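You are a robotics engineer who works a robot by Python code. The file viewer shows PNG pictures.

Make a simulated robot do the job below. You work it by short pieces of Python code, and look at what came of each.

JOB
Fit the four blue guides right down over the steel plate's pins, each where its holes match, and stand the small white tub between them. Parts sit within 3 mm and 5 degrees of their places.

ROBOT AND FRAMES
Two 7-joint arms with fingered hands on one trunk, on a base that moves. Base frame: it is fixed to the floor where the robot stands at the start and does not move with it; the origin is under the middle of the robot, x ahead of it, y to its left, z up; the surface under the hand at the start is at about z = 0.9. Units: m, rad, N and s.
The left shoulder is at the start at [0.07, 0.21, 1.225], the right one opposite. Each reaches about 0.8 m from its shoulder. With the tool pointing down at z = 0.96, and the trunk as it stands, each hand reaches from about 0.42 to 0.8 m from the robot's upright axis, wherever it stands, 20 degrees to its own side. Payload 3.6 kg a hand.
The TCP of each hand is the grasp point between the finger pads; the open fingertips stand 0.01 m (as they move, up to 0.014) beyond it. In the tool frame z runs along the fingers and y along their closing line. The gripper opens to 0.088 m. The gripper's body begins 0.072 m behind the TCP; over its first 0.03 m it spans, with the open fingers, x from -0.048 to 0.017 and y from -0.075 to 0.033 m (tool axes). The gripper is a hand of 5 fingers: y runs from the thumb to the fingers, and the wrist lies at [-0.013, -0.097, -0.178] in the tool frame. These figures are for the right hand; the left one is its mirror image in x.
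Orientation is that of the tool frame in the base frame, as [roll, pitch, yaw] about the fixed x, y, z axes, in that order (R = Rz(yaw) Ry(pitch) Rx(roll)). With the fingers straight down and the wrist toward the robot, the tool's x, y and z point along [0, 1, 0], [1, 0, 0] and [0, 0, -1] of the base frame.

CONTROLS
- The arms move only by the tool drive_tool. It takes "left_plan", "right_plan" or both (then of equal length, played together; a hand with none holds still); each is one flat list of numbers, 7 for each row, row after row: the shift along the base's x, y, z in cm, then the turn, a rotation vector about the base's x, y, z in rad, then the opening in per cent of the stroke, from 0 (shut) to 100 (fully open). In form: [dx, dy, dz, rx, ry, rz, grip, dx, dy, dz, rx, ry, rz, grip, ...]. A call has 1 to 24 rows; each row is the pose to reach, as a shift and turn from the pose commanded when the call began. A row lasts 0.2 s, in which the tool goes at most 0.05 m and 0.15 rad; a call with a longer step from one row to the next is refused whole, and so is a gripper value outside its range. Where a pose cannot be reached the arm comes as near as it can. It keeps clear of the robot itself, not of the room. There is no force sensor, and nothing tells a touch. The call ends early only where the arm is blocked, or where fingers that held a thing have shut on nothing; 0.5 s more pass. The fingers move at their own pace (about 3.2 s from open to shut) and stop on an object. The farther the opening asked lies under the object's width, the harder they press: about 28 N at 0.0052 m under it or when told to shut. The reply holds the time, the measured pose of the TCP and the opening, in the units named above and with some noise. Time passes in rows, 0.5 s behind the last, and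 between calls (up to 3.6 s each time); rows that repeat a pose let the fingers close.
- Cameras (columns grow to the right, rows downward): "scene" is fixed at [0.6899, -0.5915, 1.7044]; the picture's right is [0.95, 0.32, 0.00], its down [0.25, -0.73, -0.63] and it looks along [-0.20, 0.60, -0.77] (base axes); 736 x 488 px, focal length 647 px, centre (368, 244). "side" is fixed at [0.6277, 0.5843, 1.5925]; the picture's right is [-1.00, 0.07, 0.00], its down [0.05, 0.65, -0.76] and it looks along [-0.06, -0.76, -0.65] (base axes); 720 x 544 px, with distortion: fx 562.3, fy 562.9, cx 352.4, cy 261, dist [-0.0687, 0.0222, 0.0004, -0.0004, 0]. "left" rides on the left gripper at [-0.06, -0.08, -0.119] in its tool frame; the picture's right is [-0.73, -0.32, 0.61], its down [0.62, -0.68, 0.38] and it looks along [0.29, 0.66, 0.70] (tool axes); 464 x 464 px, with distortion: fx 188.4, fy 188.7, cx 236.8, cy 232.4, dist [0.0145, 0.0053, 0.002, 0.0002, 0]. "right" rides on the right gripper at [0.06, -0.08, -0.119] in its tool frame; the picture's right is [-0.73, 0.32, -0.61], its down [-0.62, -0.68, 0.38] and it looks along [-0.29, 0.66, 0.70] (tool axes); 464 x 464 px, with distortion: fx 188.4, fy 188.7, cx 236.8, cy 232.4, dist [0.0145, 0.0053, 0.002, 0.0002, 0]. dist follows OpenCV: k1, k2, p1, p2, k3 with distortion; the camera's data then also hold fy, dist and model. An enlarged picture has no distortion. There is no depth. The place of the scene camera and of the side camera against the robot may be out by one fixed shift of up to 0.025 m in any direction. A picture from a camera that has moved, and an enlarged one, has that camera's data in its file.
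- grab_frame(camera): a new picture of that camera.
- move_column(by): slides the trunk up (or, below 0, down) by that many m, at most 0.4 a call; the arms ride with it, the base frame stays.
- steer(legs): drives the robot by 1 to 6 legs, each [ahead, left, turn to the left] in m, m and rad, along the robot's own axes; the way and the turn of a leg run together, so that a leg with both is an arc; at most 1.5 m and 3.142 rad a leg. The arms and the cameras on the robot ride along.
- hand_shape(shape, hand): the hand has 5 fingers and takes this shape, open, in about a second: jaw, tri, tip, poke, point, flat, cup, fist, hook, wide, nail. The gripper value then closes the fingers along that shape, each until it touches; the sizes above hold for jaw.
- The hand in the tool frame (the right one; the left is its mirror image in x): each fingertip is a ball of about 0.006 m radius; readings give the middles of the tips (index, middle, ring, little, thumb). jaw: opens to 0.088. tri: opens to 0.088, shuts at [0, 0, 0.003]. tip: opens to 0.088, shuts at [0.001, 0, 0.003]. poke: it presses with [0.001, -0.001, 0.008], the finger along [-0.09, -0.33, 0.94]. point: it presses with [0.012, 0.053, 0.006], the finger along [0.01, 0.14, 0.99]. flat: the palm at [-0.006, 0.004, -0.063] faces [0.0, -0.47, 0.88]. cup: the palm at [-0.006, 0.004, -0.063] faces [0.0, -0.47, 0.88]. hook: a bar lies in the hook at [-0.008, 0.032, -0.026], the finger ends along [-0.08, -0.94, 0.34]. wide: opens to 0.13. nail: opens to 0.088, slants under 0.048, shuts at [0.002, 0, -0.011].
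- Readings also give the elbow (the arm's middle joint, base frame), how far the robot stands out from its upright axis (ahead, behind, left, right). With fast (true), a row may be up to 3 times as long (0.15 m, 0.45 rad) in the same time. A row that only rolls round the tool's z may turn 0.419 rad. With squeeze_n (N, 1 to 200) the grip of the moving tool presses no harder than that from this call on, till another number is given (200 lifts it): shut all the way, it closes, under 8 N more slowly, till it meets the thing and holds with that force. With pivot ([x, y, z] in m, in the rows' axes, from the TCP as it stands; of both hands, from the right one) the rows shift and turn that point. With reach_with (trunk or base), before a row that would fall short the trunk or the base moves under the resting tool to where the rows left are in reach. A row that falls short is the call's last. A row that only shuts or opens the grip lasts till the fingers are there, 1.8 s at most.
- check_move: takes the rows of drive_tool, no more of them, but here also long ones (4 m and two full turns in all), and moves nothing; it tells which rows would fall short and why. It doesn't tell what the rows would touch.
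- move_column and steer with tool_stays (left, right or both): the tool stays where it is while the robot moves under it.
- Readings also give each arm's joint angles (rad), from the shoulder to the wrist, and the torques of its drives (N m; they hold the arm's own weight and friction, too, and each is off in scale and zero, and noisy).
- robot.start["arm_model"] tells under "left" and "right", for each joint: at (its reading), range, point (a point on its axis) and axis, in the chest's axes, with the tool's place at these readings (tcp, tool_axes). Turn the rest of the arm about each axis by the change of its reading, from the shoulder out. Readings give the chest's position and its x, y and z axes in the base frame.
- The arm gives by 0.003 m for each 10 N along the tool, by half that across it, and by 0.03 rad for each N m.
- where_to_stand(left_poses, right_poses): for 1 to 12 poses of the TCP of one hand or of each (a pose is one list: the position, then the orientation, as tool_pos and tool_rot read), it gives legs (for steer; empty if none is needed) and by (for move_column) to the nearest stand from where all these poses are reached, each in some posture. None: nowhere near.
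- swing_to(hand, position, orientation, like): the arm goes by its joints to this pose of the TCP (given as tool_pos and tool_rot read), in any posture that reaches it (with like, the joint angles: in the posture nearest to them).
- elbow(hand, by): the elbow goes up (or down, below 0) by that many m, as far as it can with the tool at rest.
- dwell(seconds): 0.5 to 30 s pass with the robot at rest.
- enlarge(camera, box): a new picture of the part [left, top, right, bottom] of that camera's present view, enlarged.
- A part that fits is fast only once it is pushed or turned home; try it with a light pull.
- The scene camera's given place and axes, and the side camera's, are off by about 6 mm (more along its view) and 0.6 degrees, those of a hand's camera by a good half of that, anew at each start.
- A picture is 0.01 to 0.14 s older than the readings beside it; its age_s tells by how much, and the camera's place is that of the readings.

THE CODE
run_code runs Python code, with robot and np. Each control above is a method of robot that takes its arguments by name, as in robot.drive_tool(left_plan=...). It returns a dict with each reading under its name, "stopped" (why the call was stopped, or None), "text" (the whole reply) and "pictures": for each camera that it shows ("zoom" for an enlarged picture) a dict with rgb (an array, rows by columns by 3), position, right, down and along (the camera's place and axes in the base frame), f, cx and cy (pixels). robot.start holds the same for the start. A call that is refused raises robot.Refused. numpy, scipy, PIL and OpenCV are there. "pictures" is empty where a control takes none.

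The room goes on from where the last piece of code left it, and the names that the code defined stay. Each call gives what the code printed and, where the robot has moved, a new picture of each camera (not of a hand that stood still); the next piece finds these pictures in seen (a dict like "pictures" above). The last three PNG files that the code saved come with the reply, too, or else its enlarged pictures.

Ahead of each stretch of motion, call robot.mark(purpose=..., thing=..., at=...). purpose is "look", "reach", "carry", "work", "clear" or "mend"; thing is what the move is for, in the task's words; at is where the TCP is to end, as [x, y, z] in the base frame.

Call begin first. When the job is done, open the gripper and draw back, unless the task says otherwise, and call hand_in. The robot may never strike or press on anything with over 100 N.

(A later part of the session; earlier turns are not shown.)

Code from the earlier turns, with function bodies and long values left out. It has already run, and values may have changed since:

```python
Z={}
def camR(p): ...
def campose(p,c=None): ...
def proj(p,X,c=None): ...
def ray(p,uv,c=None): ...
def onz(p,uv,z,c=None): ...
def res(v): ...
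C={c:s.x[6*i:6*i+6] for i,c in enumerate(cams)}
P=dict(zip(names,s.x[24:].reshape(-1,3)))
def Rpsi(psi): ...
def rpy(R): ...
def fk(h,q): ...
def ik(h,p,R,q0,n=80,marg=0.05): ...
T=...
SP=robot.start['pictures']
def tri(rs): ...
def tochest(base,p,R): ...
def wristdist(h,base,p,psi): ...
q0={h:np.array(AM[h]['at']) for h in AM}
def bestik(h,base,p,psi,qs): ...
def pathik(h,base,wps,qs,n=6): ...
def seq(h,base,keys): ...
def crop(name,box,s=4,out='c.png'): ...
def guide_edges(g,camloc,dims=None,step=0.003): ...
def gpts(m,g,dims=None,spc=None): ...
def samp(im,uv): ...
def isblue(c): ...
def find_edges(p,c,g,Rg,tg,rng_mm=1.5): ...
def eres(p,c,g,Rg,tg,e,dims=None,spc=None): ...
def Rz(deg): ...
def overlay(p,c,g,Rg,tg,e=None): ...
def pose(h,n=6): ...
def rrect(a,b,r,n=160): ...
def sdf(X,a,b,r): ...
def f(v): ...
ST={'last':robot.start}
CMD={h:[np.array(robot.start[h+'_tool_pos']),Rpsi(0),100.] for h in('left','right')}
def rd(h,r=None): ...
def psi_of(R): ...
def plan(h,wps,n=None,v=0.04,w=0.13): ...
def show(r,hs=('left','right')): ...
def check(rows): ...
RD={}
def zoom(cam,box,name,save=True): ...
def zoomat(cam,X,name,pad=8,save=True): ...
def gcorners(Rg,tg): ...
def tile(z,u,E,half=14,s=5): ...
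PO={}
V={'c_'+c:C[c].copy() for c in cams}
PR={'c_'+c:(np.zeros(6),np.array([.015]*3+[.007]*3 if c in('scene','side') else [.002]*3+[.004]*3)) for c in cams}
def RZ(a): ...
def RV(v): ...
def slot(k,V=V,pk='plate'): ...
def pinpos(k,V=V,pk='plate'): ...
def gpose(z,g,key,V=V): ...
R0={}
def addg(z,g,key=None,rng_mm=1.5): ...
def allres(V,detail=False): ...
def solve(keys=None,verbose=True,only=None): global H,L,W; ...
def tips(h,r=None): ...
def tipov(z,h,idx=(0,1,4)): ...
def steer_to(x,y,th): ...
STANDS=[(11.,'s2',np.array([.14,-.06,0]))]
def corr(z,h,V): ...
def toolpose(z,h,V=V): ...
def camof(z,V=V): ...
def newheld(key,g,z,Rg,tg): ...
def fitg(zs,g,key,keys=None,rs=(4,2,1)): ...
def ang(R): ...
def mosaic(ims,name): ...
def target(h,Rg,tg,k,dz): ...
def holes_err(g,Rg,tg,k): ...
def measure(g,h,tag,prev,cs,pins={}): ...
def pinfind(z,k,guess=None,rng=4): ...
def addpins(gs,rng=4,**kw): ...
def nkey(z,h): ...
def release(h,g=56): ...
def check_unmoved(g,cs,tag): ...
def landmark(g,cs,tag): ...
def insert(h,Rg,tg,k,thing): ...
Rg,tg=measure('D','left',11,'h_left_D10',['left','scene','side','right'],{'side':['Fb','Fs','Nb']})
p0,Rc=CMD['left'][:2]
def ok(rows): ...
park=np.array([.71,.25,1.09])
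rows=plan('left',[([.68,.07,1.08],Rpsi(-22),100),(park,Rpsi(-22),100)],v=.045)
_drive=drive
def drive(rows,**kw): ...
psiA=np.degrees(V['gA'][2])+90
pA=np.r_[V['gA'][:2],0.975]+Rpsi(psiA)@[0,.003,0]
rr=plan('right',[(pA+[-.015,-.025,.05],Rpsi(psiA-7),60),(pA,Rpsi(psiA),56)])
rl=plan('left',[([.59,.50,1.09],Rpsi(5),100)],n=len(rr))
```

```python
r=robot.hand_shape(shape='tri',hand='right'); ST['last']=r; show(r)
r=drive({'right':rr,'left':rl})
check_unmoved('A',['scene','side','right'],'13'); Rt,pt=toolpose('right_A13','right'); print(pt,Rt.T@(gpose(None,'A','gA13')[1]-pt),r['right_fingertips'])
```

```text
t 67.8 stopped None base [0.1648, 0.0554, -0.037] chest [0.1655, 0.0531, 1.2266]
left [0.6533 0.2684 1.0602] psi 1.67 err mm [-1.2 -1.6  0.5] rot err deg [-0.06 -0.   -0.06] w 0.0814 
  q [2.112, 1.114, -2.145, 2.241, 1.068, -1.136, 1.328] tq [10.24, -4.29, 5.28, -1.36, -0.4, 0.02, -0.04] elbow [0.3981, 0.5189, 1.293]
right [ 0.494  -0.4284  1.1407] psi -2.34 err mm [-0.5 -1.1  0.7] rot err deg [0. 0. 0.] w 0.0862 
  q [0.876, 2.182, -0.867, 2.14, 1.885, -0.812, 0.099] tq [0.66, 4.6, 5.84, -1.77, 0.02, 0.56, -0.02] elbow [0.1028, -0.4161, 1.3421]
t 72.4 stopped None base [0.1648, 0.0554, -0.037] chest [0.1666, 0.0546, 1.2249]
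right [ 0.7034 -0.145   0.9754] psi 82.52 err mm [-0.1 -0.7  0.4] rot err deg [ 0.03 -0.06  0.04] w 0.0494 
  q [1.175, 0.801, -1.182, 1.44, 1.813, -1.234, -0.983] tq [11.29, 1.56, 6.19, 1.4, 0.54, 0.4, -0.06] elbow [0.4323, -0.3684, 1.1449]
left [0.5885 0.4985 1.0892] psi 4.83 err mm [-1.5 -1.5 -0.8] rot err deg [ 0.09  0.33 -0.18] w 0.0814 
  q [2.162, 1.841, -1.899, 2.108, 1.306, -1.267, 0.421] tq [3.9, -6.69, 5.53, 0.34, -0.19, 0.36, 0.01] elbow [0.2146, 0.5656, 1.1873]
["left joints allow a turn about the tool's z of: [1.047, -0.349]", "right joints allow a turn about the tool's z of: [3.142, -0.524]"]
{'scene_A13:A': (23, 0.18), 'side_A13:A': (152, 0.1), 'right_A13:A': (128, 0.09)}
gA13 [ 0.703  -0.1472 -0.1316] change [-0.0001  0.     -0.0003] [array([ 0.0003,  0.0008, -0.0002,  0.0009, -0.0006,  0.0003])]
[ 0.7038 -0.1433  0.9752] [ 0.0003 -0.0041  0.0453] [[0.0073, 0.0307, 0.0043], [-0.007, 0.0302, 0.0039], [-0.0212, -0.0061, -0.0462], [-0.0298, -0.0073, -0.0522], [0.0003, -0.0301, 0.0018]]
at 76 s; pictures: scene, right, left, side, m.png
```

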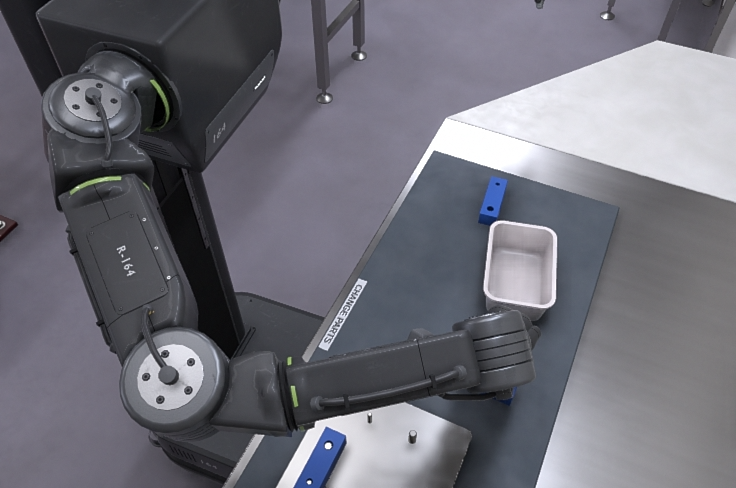

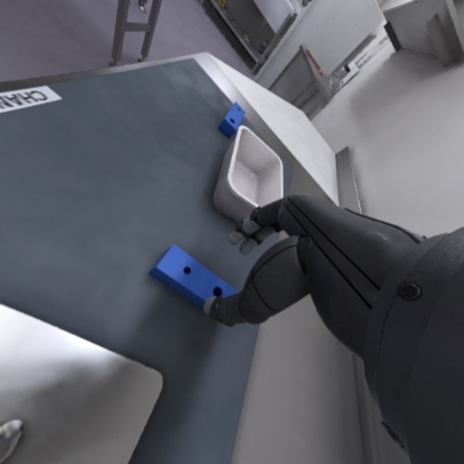

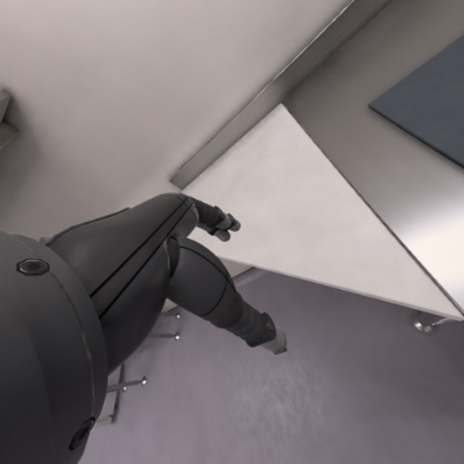

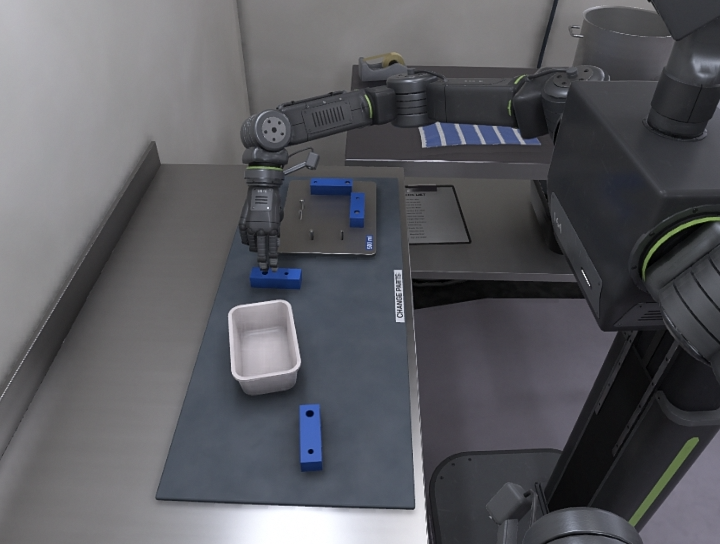

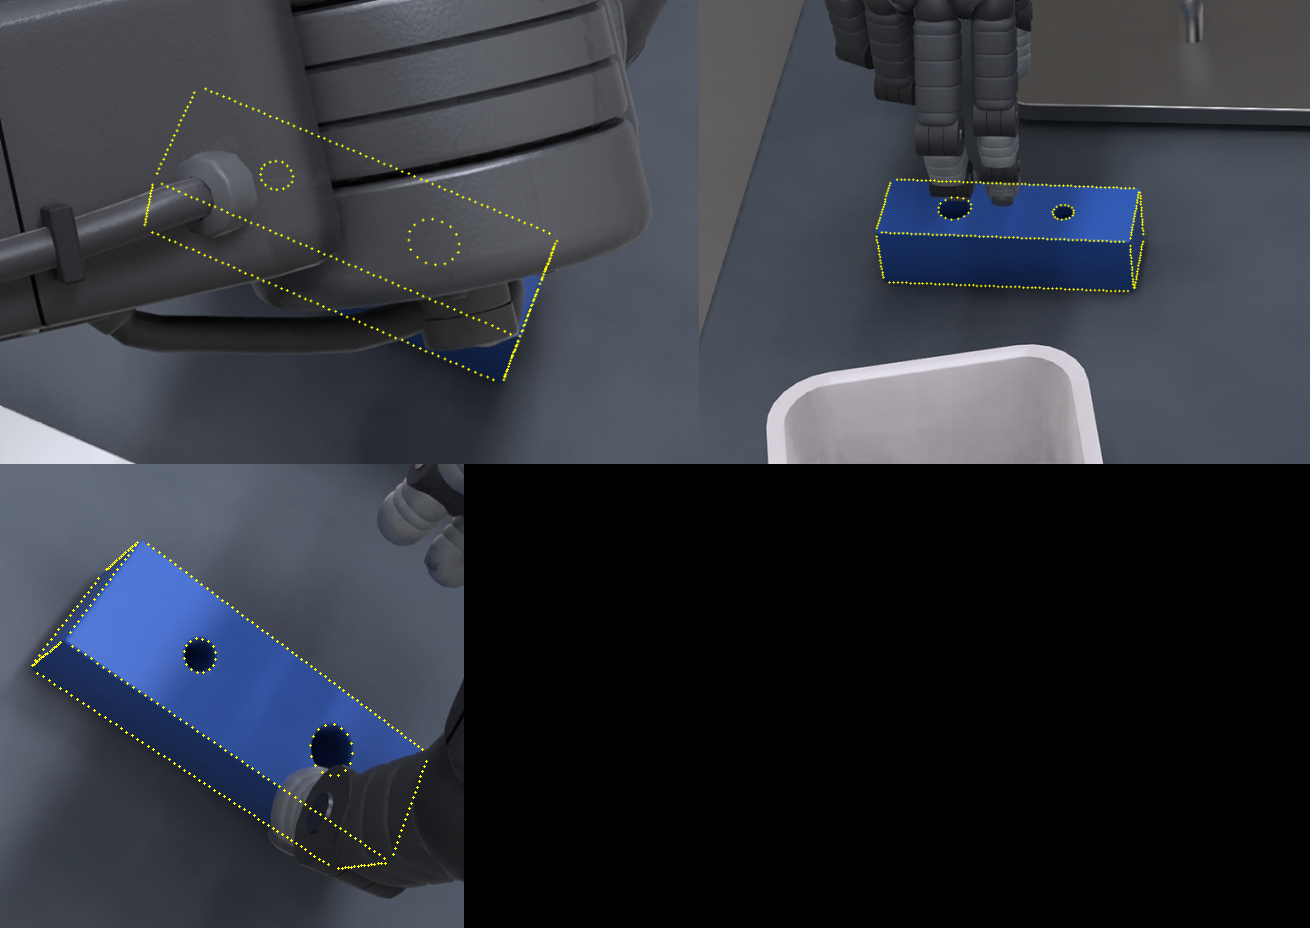

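```python
pg=np.r_[CMD['right'][0][:2]-[0,.001],0.9238]
rows=plan('right',[(pg,CMD['right'][1],56)],v=0.022); rows=np.vstack([rows,np.r_[rows[-1,:6],0]])
r=drive({'right':rows},squeeze_n=20); print(r['right_fingertips'])
RD['right_A14']=r; newheld('h_right_A0','A','right_A14',*gpose(None,'A','gA'))
Rg,tg=measure('A','right',14,'h_right_A0',['right','side']); print(ang(Rg))
p,R=target('right',Rg,tg,'F',.006); p0,Rc=CMD['right'][:2]
rows=plan('right',[(p0+[0,0,.04],Rc,0),((p+p0)/2*[1,1,0]+[0,0,.995],Rpsi(38),0),(p+[.003,.01,.02],Rpsi(-2),0),(p,R,0)],v=.03)
print(rows.round(2)); ok({'right':np.vstack([rows,rows[-1]-[0,0,3,0,0,0,0]])})
```

```text
t 81.0 stopped None base [0.1648, 0.0554, -0.037] chest [0.1667, 0.0546, 1.2249]
right [ 0.7031 -0.1479  0.9245] psi 82.52 err mm [-0.4 -2.6  0.7] rot err deg [ 0.03 -0.06  0.04] w 0.02 
  q [1.084, 0.77, -1.189, 1.377, 1.784, -1.168, -1.063] tq [11.86, 1.5, 6.11, 1.51, 0.59, 0.3, -0.01] elbow [0.433, -0.3639, 1.1249]
["right joints allow a turn about the tool's z of: [3.316, -0.698]"]
[[0.0062, 0.0158, 0.0027], [-0.0068, 0.0157, 0.0033], [-0.0207, -0.0058, -0.0508], [-0.0301, -0.0071, -0.0555], [-0.0006, -0.0188, 0.0018]]
{'right_A14:A': (97, 0.07), 'side_A14:A': (118, 0.05)}
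h_right_A14 [-0.0005 -0.0009 -0.0054  0.0107  0.0021 -0.0072] [ 0.7031 -0.1478  0.93  ]
[-0.62  0.11 -7.1 ]
[[  0.     0.     1.27   0.     0.     0.     0.  ]
 [  0.     0.     3.8    0.     0.     0.     0.  ]
 [ -0.31  -1.39   5.54  -0.    -0.    -0.11   0.  ]
 [ -0.69  -3.06   6.17  -0.    -0.    -0.24   0.  ]
 [ -1.06  -4.72   6.58  -0.    -0.    -0.37   0.  ]
 [ -1.43  -6.39   6.86  -0.    -0.    -0.5    0.  ]
 [ -1.81  -8.05   7.04  -0.    -0.    -0.64   0.  ]
 [ -2.17  -9.71   7.12  -0.    -0.    -0.77   0.  ]
 [ -2.53 -11.38   7.09  -0.    -0.    -0.9    0.  ]
 [ -2.86 -13.05   6.98  -0.     0.    -1.03   0.  ]
 [ -3.2  -14.72   6.78  -0.     0.    -1.16   0.  ]
 [ -3.55 -16.38   6.47  -0.     0.    -1.29   0.  ]
 [ -3.94 -18.03   6.    -0.     0.    -1.43   0.  ]
 [ -4.26 -19.21   4.85   0.    -0.    -1.52   0.  ]
 [ -4.39 -19.64   3.77   0.01  -0.01  -1.56   0.  ]]
every row is in reach
at 85 s; pictures: scene, right, side, m.png
```

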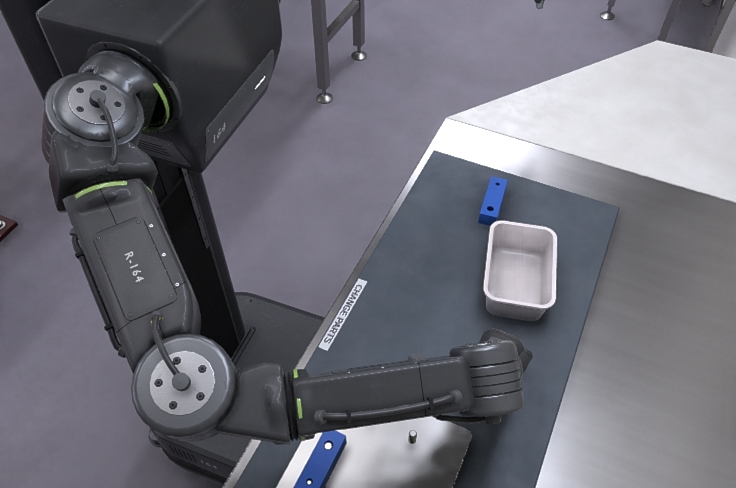

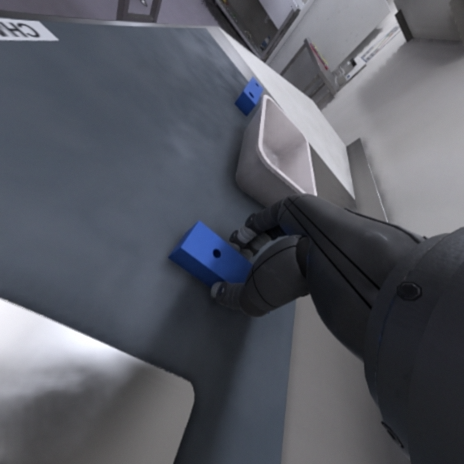

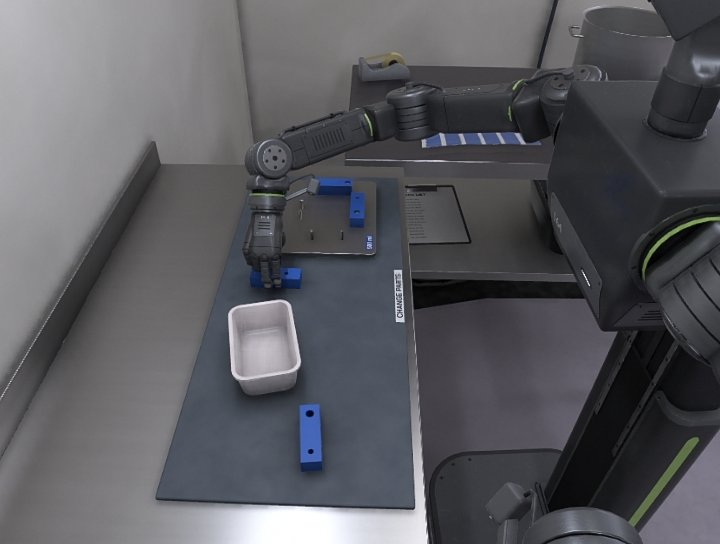

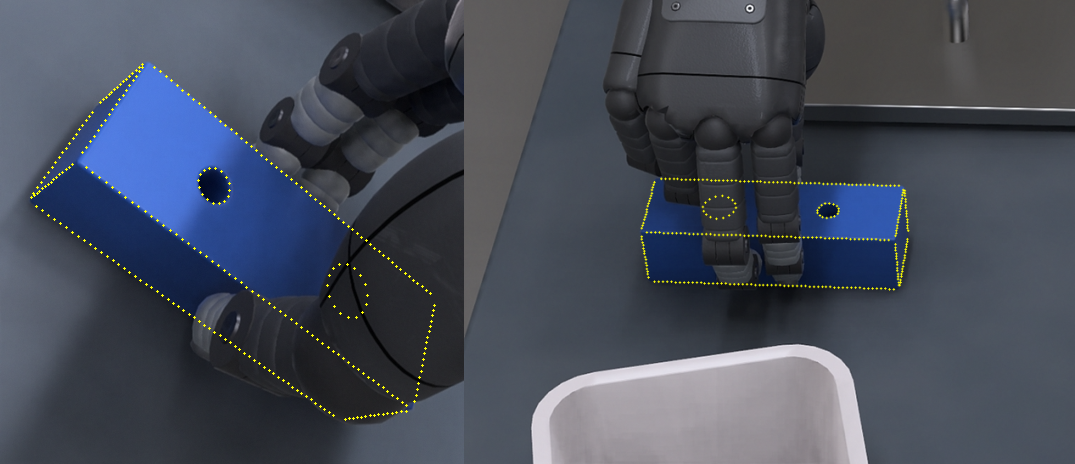

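```python
robot.mark(purpose='carry',thing='blue guide for the far pins',at=[float(x) for x in p-[0,0,.027]])
r=drive({'right':rows})
Rg,tg=measure('A','right',15,'h_right_A14',['right','scene','side'],{'right':['Nb','Ns'],'side':['Nb','Ns']}); holes_err('A',Rg,tg,'F')
```

```text
t 90.5 stopped None base [0.1648, 0.0554, -0.037] chest [0.1667, 0.0546, 1.2269]
right [ 0.658  -0.3448  0.9599] psi -6.86 err mm [-1.6 -3.2 -1.6] rot err deg [-0.02 -0.04 -0.22] w 0.02 
  q [0.972, 1.365, -1.18, 1.92, 0.925, -0.92, 0.812] tq [7.62, 3.43, 6.9, 0.87, -0.4, 0.39, 0.01] elbow [0.288, -0.4568, 1.1864]
["right joints allow a turn about the tool's z of: [0.698, -1.571]"]
{'right_A15:A': (97, 0.08), 'scene_A15:A': (6, 0.16), 'side_A15:A': (144, 0.09), 'right_p15:pins': (4, 1.46), 'side_p15:pins': (4, 0.04)}
h_right_A15 [ 0.0015  0.0009 -0.0079 -0.0094  0.0113 -0.0017] [ 0.6582 -0.3424  0.9671]
 bottom of hole b minus pin top, mm [ 1.37 -0.87  5.2 ]
 bottom of hole s minus pin top, mm [ 1.52 -0.88  5.67]
 rot deg [ 0.55  0.71 -0.22]
at 96 s; pictures: scene, right, side, tiles.png, m.png
```

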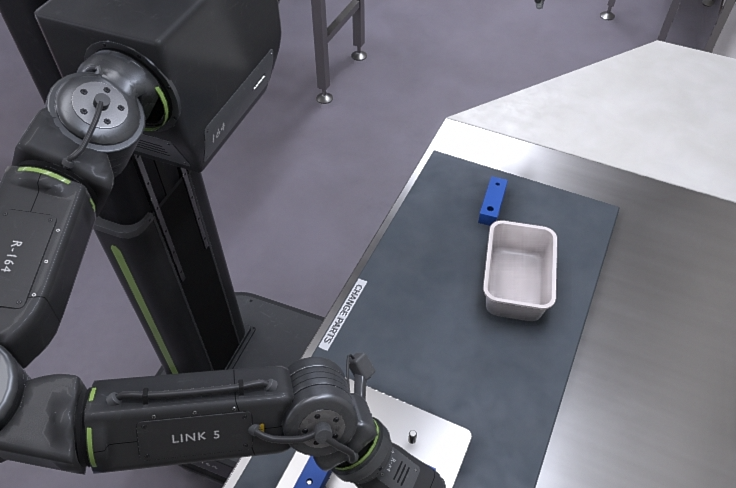

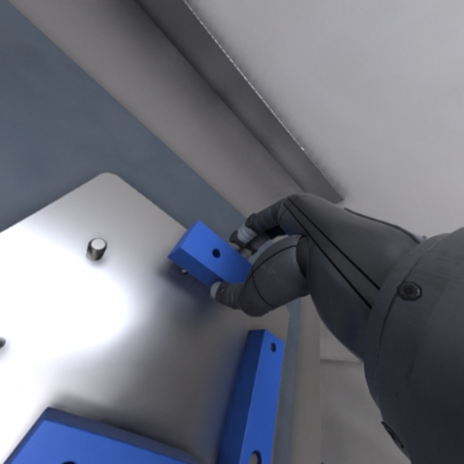

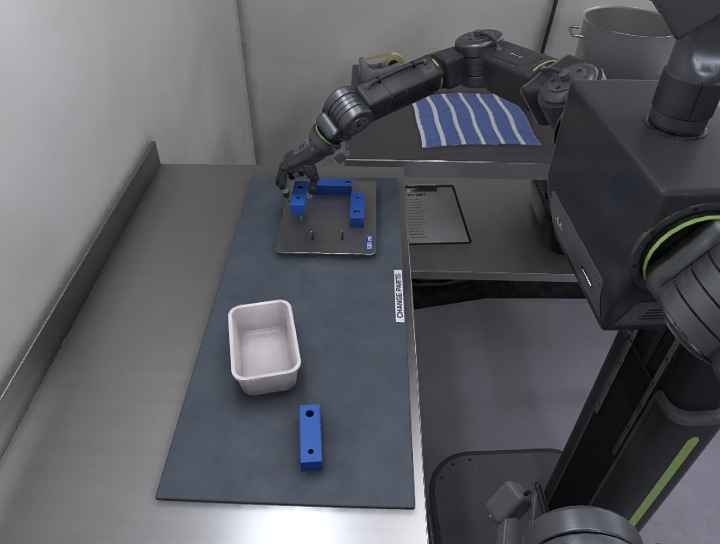

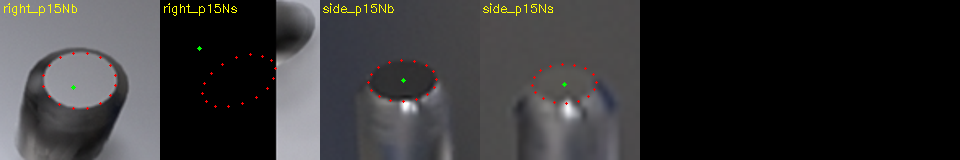

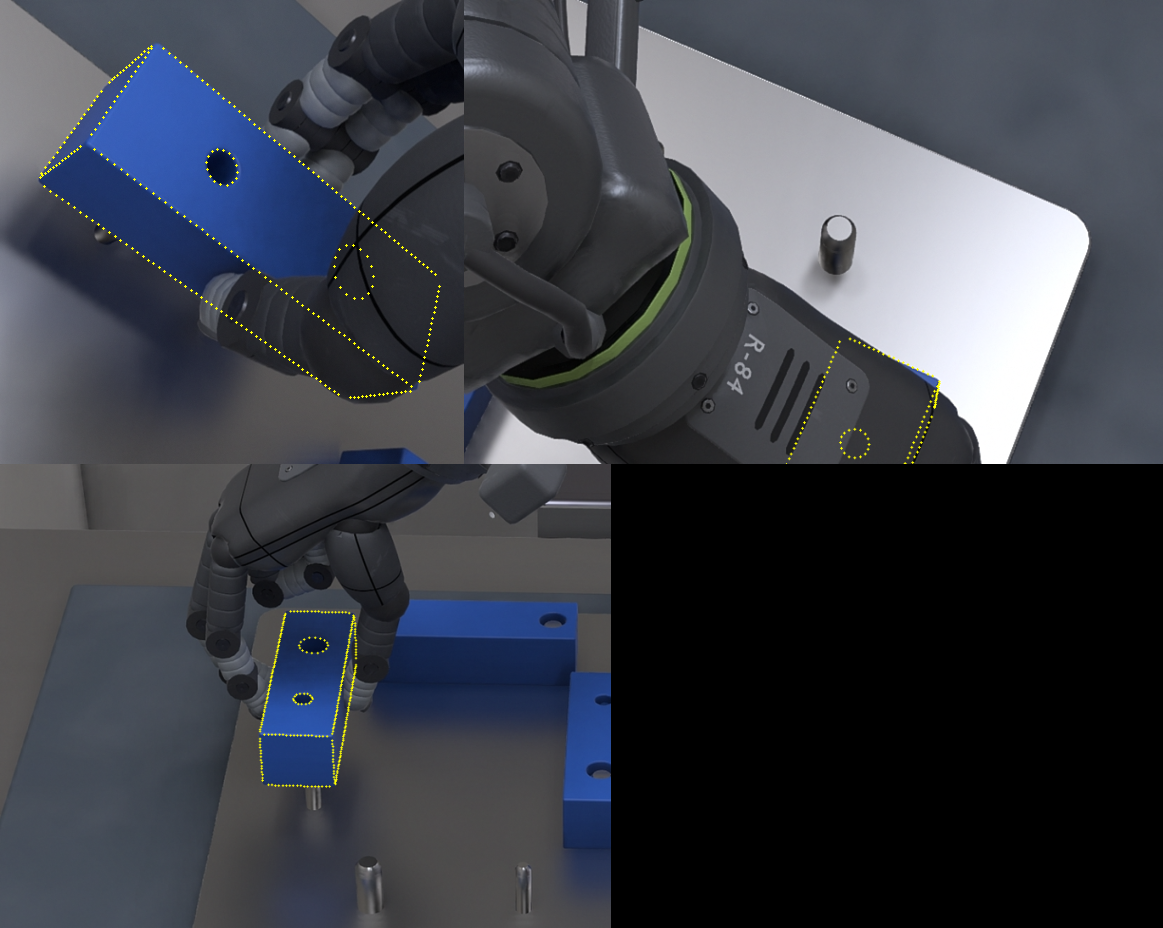

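```python
PO['right_p15'].pop('Ns')
POSE0={}
def samepose(z):
    c=z.split('_')[0]
    if c in('left','right') and z in RD:
        k=(c,RD[z]['time']); POSE0.setdefault(k,{a:Z[z][a] for a in('position','right','down','along')}); Z[z].update(POSE0[k])
for z in Z: samepose(z)
_zoom=zoom
def zoom(cam,box,name,save=True):
    p=_zoom(cam,box,name,save); samepose(name); return p
FR={}
def zoomat(cam,X,name,pad=8,save=True):
    k=(cam,ST['last']['time'])
    if cam in('scene','side'): p=SP[cam]
    else:
        if k not in FR: FR[k]=robot.grab_frame(camera=cam)['pictures'][cam]
        p=FR[k]
    uv=proj(p,np.array(X),C[cam]); hh,ww=p['rgb'].shape[:2]
    lo=np.maximum(uv.min(0)-pad,0); hi=np.minimum(uv.max(0)+pad,[ww,hh]); c=(lo+hi)/2; half=np.maximum((hi-lo)/2,[ww/12,hh/12]); half=np.minimum(half,[ww/2,hh/2]); c=np.clip(c,half,[ww,hh]-half)
    return zoom(cam,np.r_[c-half,c+half],name,save)
landmark('B',['right'],15)
solve(only='15'); Rg,tg=gpose('right_A15','A','h_right_A15'); holes_err('A',Rg,tg,'F')
p,R=target('right',Rg,tg,'F',.001)
r=drive({'right':plan('right',[(p,R,0)],n=2)})
Rg,tg=measure('A','right',16,'h_right_A15',['right','side'],{'right':['Nb']}); holes_err('A',Rg,tg,'F')
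```

```text
{'right_A15:A': (97, 0.08), 'scene_A15:A': (6, 0.12), 'side_A15:A': (144, 0.09), 'right_wB15:B': (92, 0.08), 'right_p15:pins': (2, 0.08), 'side_p15:pins': (4, 0.04)}
 bottom of hole b minus pin top, mm [ 1.39 -0.91  5.2 ]
 bottom of hole s minus pin top, mm [ 1.53 -0.93  5.67]
 rot deg [ 0.58  0.72 -0.21]
t 101.3 stopped None base [0.1648, 0.0554, -0.037] chest [0.1667, 0.0546, 1.2269]
right [ 0.657  -0.3415  0.9563] psi -6.46 err mm [-1.3 -1.  -0.7] rot err deg [-0.21  0.04 -0.04] w 0.0196 
  q [0.969, 1.356, -1.183, 1.92, 0.916, -0.934, 0.806] tq [7.65, 3.47, 6.55, 0.85, -0.41, 0.42, 0.03] elbow [0.2929, -0.4586, 1.1834]
["right joints allow a turn about the tool's z of: [0.698, -1.571]"]
{'right_A16:A': (97, 0.1), 'side_A16:A': (149, 0.09), 'right_p16:pins': (2, 0.01)}
h_right_A16 [-0.0007 -0.0009 -0.0066  0.0148  0.0107  0.0109] [ 0.657  -0.3417  0.9626]
 bottom of hole b minus pin top, mm [-0.71  0.    0.84]
 bottom of hole s minus pin top, mm [-0.38 -0.04  1.12]
 rot deg [-0.91  0.41 -0.49]
at 104 s; pictures: scene, right, side, tiles.png, m.png
```

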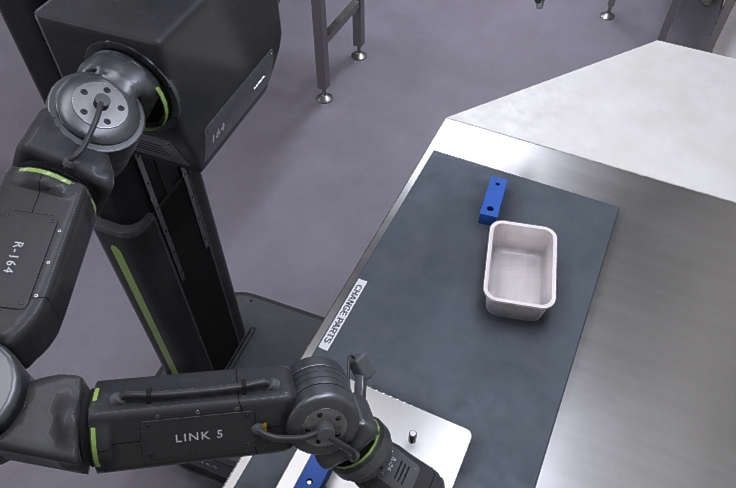

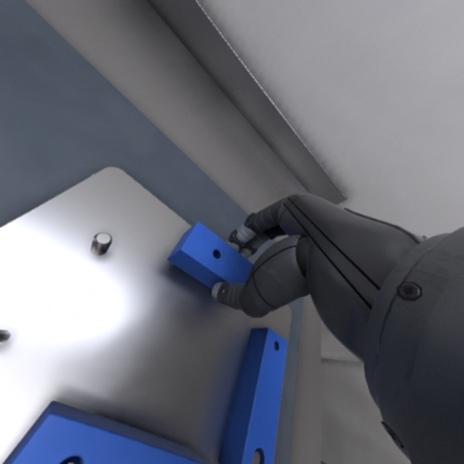

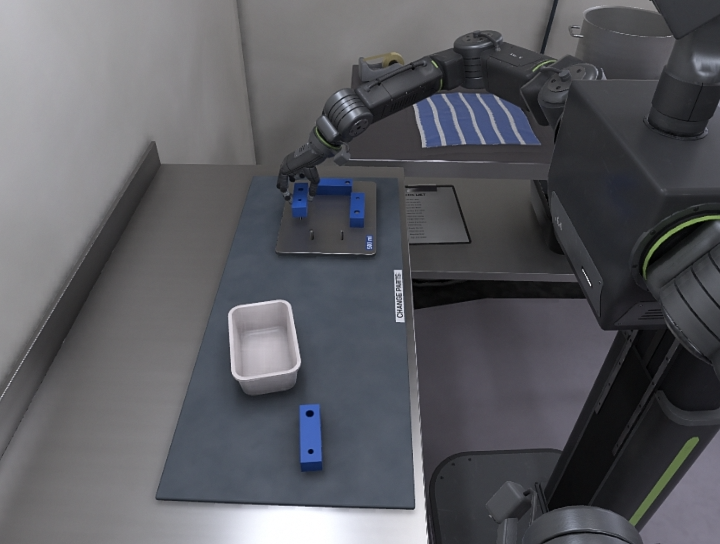

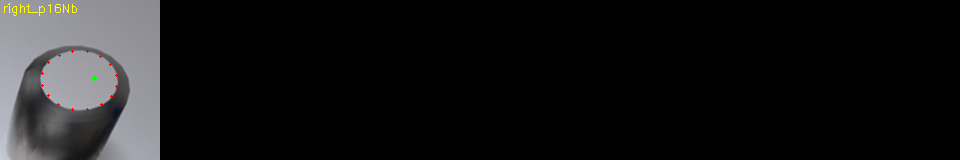

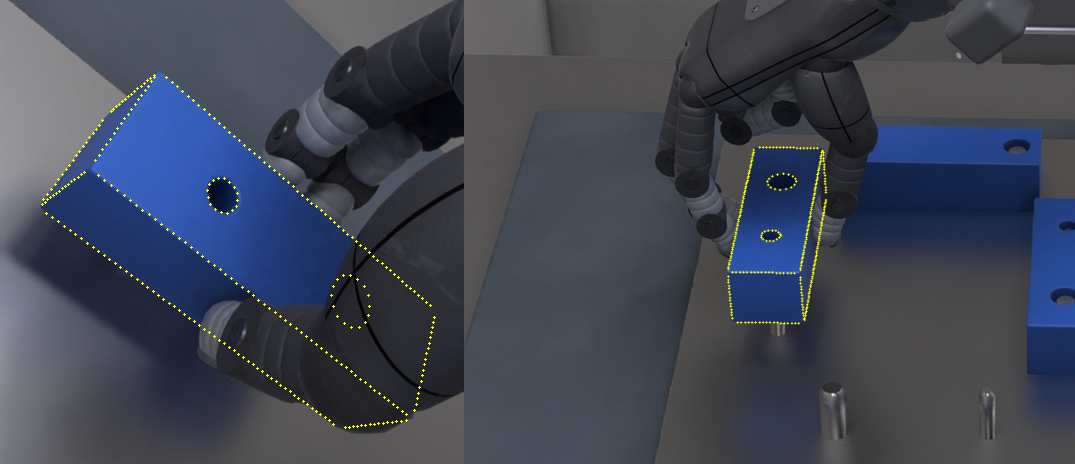

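```python
r=insert('right',Rg,tg,'F','blue guide for the far pins')
Rg,tg=measure('A','right',17,'h_right_A16',['right','side'],{'right':['Nb']}); holes_err('A',Rg,tg,'F')
```

```text
t 106.6 stopped None base [0.1648, 0.0554, -0.037] chest [0.1647, 0.0552, 1.2266]
right [ 0.6578 -0.3417  0.9339] psi -5.92 err mm [-0.8 -1.4  1.5] rot err deg [ 0.02 -0.11  0.  ] w 0.0199 
  q [0.92, 1.34, -1.203, 1.897, 0.845, -0.869, 0.84] tq [4.84, 3.09, 4.12, 0.48, 0.12, 0.13, -0.1] elbow [0.295, -0.4554, 1.1789]
["right joints allow a turn about the tool's z of: [0.698, -1.745]"]
{'right_A17:A': (86, 0.07), 'side_A17:A': (128, 0.09), 'right_p17:pins': (2, 0.01)}
h_right_A17 [-0.0016  0.     -0.0075  0.0012 -0.0043  0.0059] [ 0.6577 -0.3415  0.9407]
 bottom of hole b minus pin top, mm [  0.41  -0.   -20.87]
 bottom of hole s minus pin top, mm [  0.59  -0.02 -20.86]
 rot deg [ 0.04  0.02 -0.27]
at 109 s; pictures: scene, right, side, tiles.png, m.png
```

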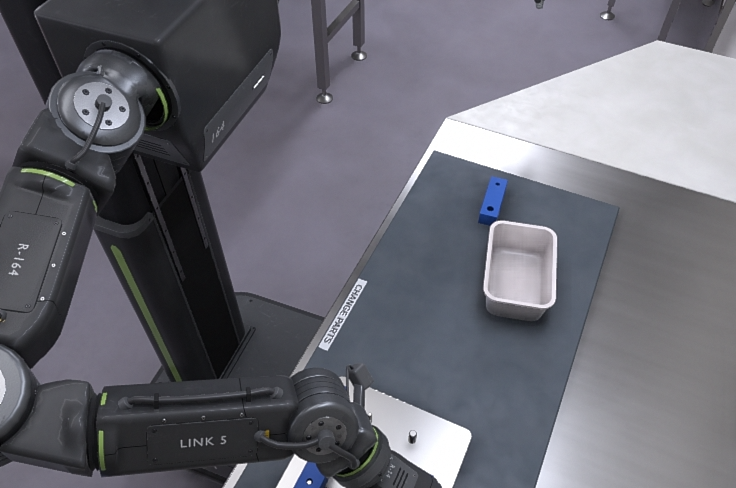

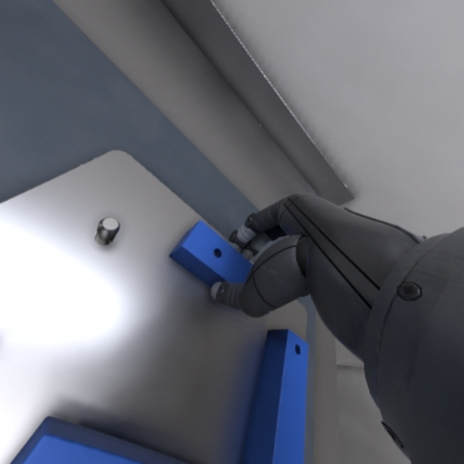

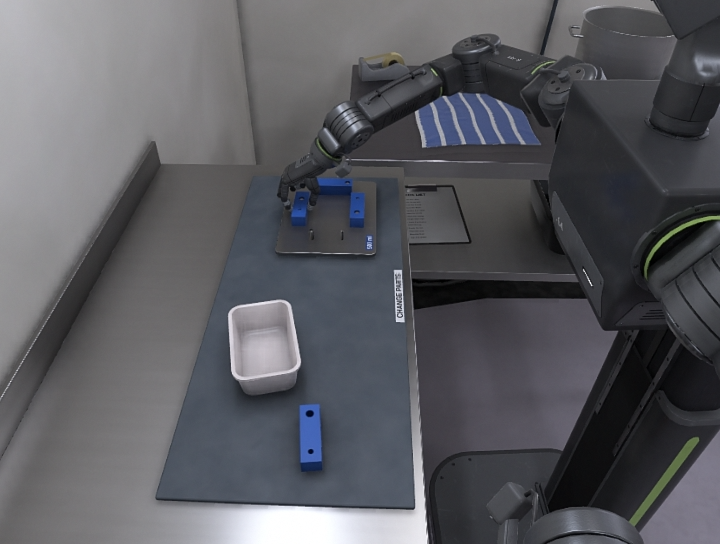

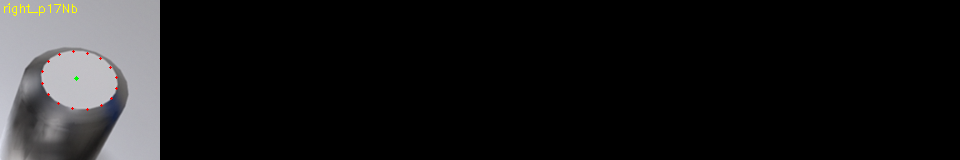

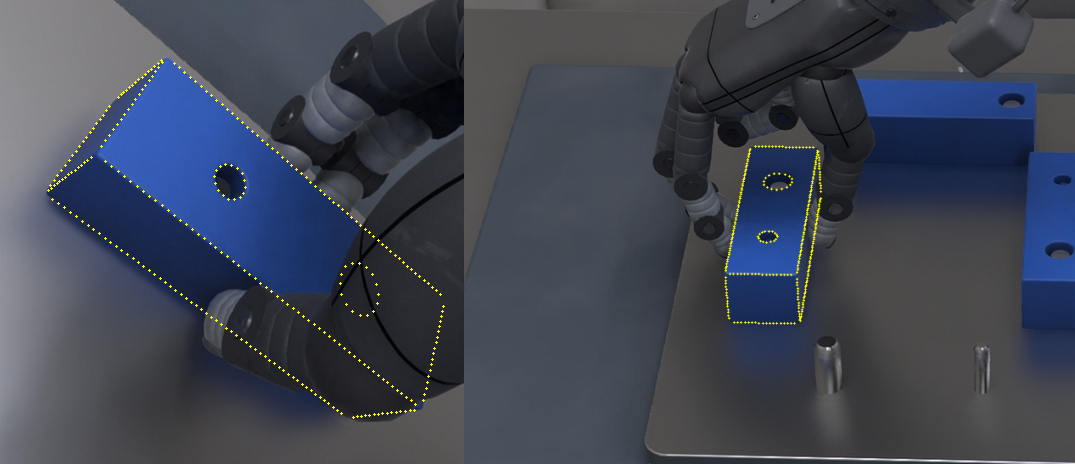

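```python
R0['wA']=Rg.copy(); V['wA']=np.r_[tg,0,0,0]
p0,Rc=CMD['right'][:2]; psiC=np.degrees(V['gC'][2])+90; pC=np.r_[V['gC'][:2],0.975]+Rpsi(psiC)@[0,.002,0]
rows=plan('right',[(p0+[0,0,.04],Rc,56),([.66,-.23,1.015],Rpsi(-5),56),([.655,.12,1.015],Rpsi(psiC),56),(pC,Rpsi(psiC),56)],v=.045)
if ok({'right':np.vstack([rows,rows[-1]-[0,0,5.2,0,0,0,0]])}):
    robot.mark(purpose='clear',thing='blue guide for the far pins',at=[float(x) for x in p0+[0,0,.04]])
    release('right')
    robot.mark(purpose='reach',thing='last blue guide',at=[float(pC[0]),float(pC[1]),0.924])
    r=drive({'right':rows})
    check_unmoved('C',['side','right'],'18'); Rt,pt=toolpose('right_C18','right'); print(pt,Rt.T@(gpose(None,'C','gC18')[1]-pt))
```

```text
every row is in reach
t 113.1 stopped None base [0.1648, 0.0554, -0.037] chest [0.1651, 0.0548, 1.2264]
right [ 0.6588 -0.3425  0.9313] psi -5.99 err mm [ 0.2 -2.2 -1.1] rot err deg [ 0.09 -0.   -0.06] w 0.0486 
  q [0.916, 1.34, -1.204, 1.897, 0.84, -0.866, 0.841] tq [7.0, 3.85, 6.36, 0.84, -0.3, 0.4, -0.02] elbow [0.2942, -0.4538, 1.1784]
["right joints allow a turn about the tool's z of: [0.698, -1.745]"]
t 117.9 stopped None base [0.1648, 0.0554, -0.037] chest [0.166, 0.0564, 1.2276]
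right [0.6517 0.1731 0.9744] psi -0.05 err mm [ 0.8 -2.3 -0.6] rot err deg [-0.    0.21 -0.19] w 0.0489 
  q [1.625, -0.075, -1.854, 1.578, 0.962, -1.356, 1.765] tq [11.87, 0.32, 6.25, -0.46, -0.6, -0.12, 0.01] elbow [0.5304, -0.1215, 1.2372]
["right joints allow a turn about the tool's z of: [0.524, -2.269]"]
{'side_C18:C': (166, 0.1), 'right_C18:C': (118, 0.08)}
gC18 [ 0.6489  0.1754 -1.5687] change [-0.     -0.     -0.0005] [array([ 0.0007,  0.0006, -0.0012, -0.0003, -0.0001,  0.0001])]
[0.652  0.1749 0.9732] [ 0.0005 -0.003   0.0434]
at 120 s; pictures: scene, right, side, m.png
```

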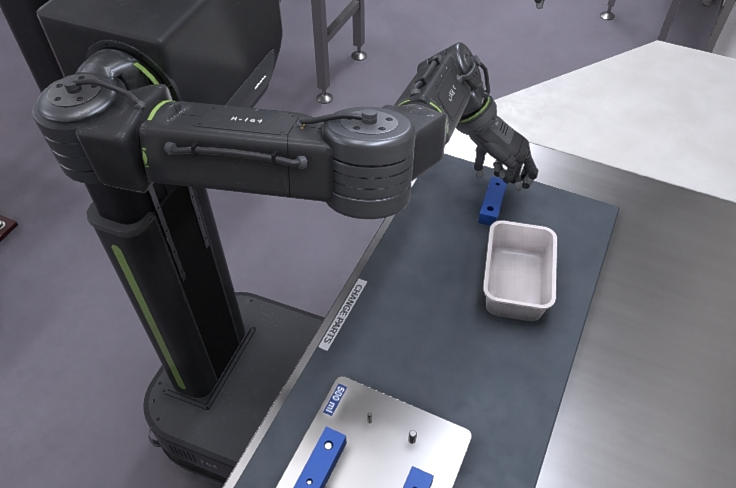

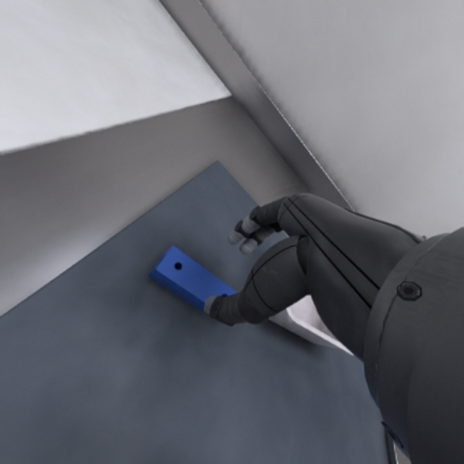

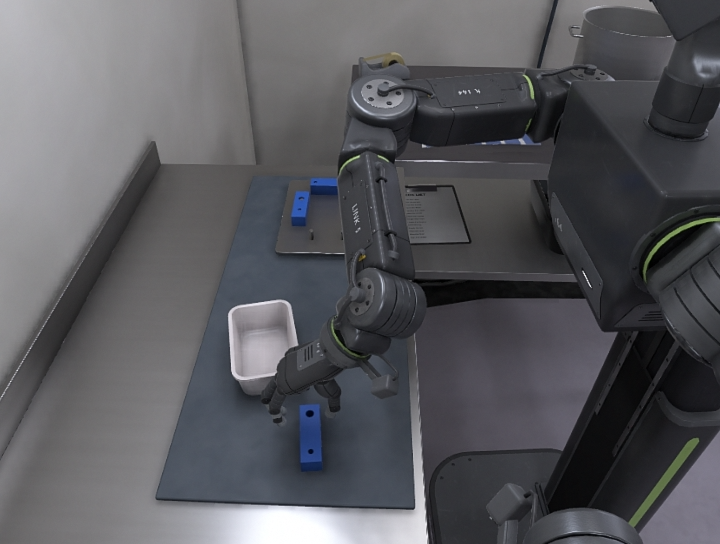

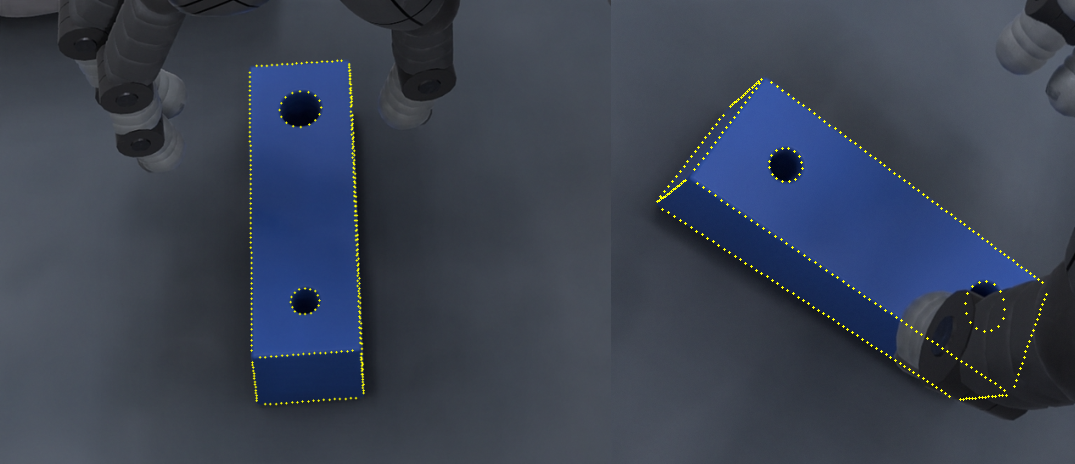

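```python
pg=np.r_[CMD['right'][0][:2]-[.001,0],0.925]
rows=plan('right',[(pg,CMD['right'][1],56)],v=0.022); rows=np.vstack([rows,np.r_[rows[-1,:6],0]])
r=drive({'right':rows},squeeze_n=20); print(r['right_fingertips'])
RD['right_C19']=r; newheld('h_right_C0','C','right_C19',*gpose(None,'C','gC'))
Rg,tg=measure('C','right',19,'h_right_C0',['right','side']); print(ang(Rg))
p,R=target('right',Rg,tg,'N',.0065); p0,Rc=CMD['right'][:2]
rows=plan('right',[(p0+[0,0,.07],Rc,0),([.635,.10,1.022],Rpsi(12),0),(p+[.003,.05,.05],Rpsi(76),0),(p+[0,.005,.015],R,0),(p,R,0)],v=.04)
if not r['bad'] and .016<r['right_gripper_width']<.025 and np.abs(ang(Rg)[:2]).max()<3 and ok({'right':np.vstack([rows,rows[-1]-[0,0,3,0,0,0,0]])}):
    robot.mark(purpose='carry',thing='last blue guide',at=[float(x) for x in p-[0,0,.027]])
    r=drive({'right':rows})
    Rg,tg=measure('C','right',20,'h_right_C19',['right','scene','side']); holes_err('C',Rg,tg,'N')
```

```text
t 125.0 stopped None base [0.1648, 0.0554, -0.037] chest [0.1665, 0.0564, 1.2262]
right [0.6508 0.1742 0.925 ] psi -0.05 err mm [ 0.9 -1.2  0. ] rot err deg [-0.    0.09 -0.19] w 0.0198 
  q [1.4, -0.058, -1.78, 1.527, 0.75, -1.412, 1.702] tq [11.59, -0.88, 6.13, 0.48, -0.61, -0.03, -0.01] elbow [0.5258, -0.1255, 1.1686]
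["right joints allow a turn about the tool's z of: [0.524, -2.443]"]
[[0.0067, 0.0149, 0.0028], [-0.0077, 0.0156, 0.0029], [-0.0215, -0.0058, -0.0512], [-0.0295, -0.0065, -0.0558], [-0.0011, -0.0199, 0.0021]]
{'right_C19:C': (95, 0.1), 'side_C19:C': (121, 0.13)}
h_right_C19 [-0.0016 -0.0021 -0.0045  0.0081 -0.0035 -0.0162] [0.6493 0.1747 0.9294]
[ -0.5   -0.22 -88.93]
every row is in reach
t 133.3 stopped None base [0.1648, 0.0554, -0.037] chest [0.1655, 0.0551, 1.2264]
right [ 0.6088 -0.2556  0.9623] psi 82.69 err mm [ 0.2 -2.8 -1.4] rot err deg [-0.28  0.1  -0.19] w 0.0194 
  q [1.656, 1.223, -1.951, 1.702, 2.218, -1.002, -1.299] tq [8.95, -0.3, 6.38, 0.09, 0.5, 0.22, 0.02] elbow [0.3438, -0.4431, 1.2299]
["right joints allow a turn about the tool's z of: [3.142, -1.047]"]
{'right_C20:C': (95, 0.07), 'scene_C20:C': (33, 0.14), 'side_C20:C': (104, 0.1)}
h_right_C20 [ 0.0005 -0.0022 -0.0064  0.0033  0.0276  0.0082] [ 0.608  -0.2568  0.9678]
 bottom of hole b minus pin top, mm [-1.96 -3.55  5.35]
 bottom of hole s minus pin top, mm [-1.88 -3.1   7.03]
 rot deg [-0.34  1.66 -0.46]
at 136 s; pictures: scene, right, side, m.png
```

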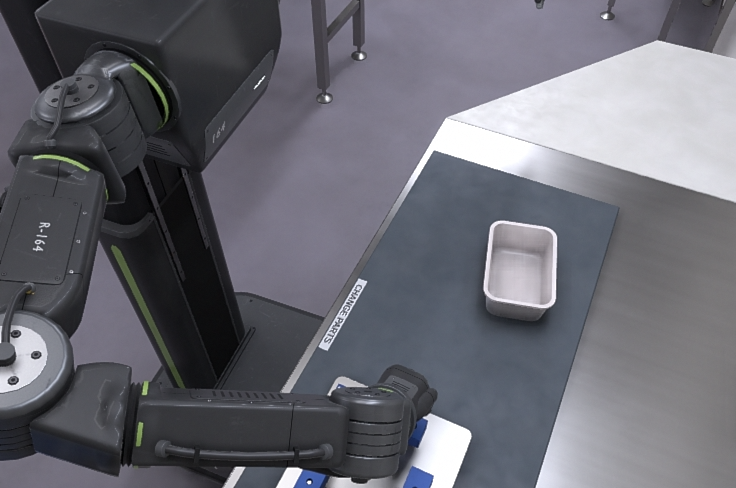

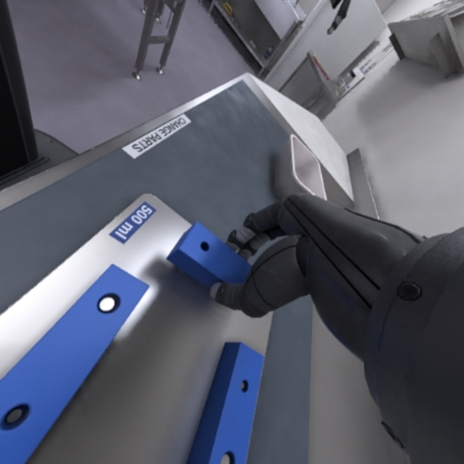

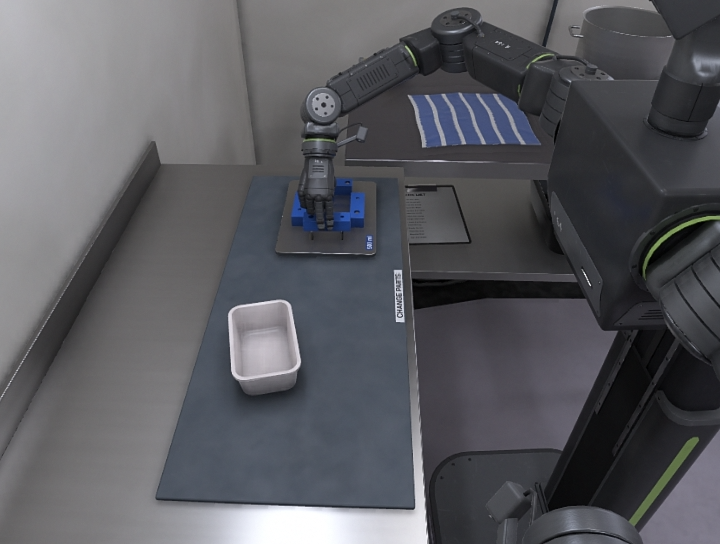

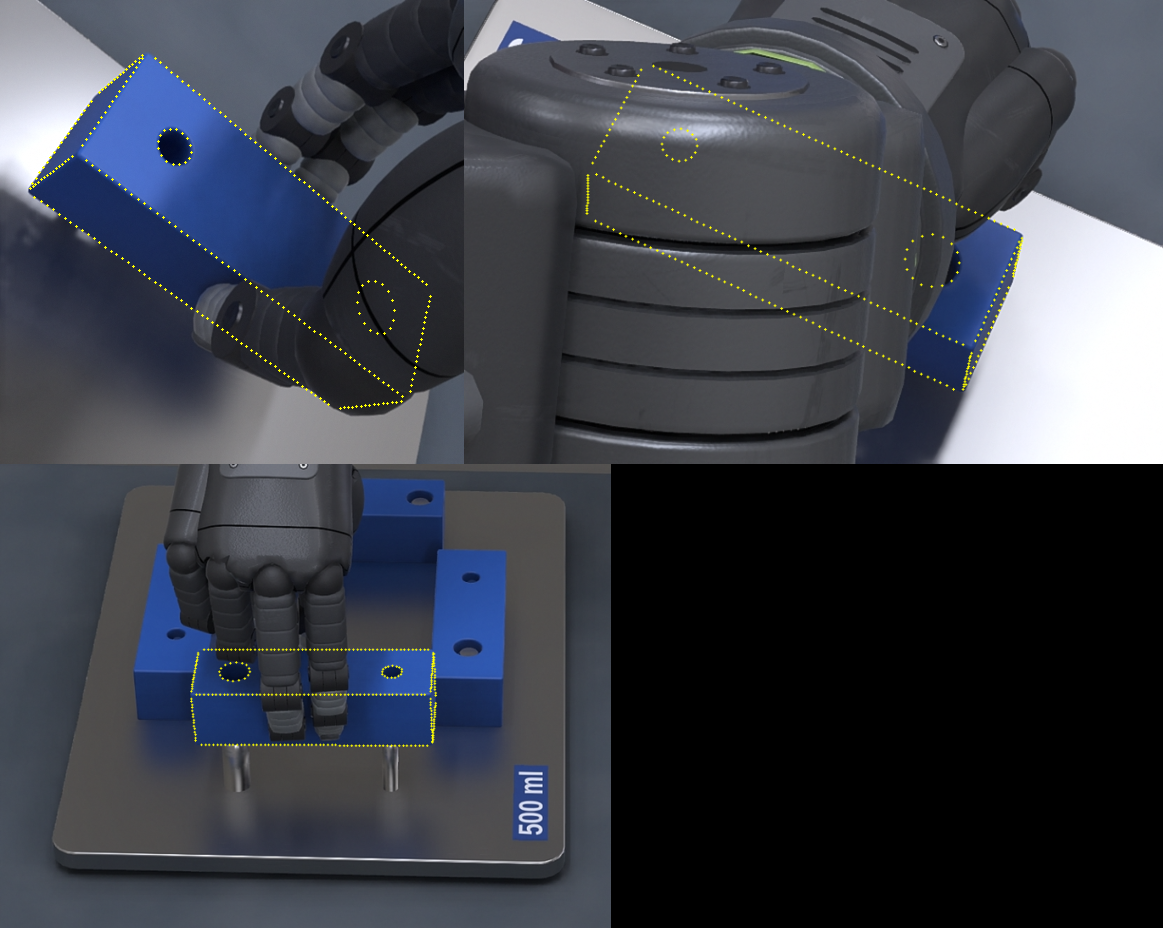

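```python
landmark('D',['right'],20); Rg,tg=gpose('right_C20','C','h_right_C20'); holes_err('C',Rg,tg,'N')
p,R=target('right',Rg,tg,'N',.0015)
r=drive({'right':plan('right',[(p,R,0)],n=2)})
Rg,tg=measure('C','right',21,'h_right_C20',['right','scene','side']); holes_err('C',Rg,tg,'N')
```

```text
bottom of hole b minus pin top, mm [-1.92 -3.6   5.31]
 bottom of hole s minus pin top, mm [-1.86 -3.19  6.94]
 rot deg [-0.3  1.6 -0.4]
t 140.5 stopped None base [0.1648, 0.0554, -0.037] chest [0.1654, 0.0551, 1.2264]
right [ 0.6099 -0.2507  0.958 ] psi 83.17 err mm [-0.  -1.2 -1.1] rot err deg [ 0.16  0.21 -0.12] w 0.0191 
  q [1.641, 1.227, -1.946, 1.716, 2.218, -0.969, -1.321] tq [8.16, -0.87, 6.3, 0.08, 0.59, 0.27, -0.06] elbow [0.343, -0.4443, 1.2276]
["right joints allow a turn about the tool's z of: [3.316, -1.222]"]
{'right_C21:C': (95, 0.09), 'scene_C21:C': (40, 0.17), 'side_C21:C': (113, 0.07)}
h_right_C21 [ 0.0009 -0.002  -0.0069  0.0044 -0.0173  0.0037] [ 0.6085 -0.2526  0.9631]
 bottom of hole b minus pin top, mm [-0.47  0.89  1.92]
 bottom of hole s minus pin top, mm [-0.45  1.06  1.12]
 rot deg [ 0.13 -0.79 -0.16]
at 143 s; pictures: scene, right, side, m.png
```

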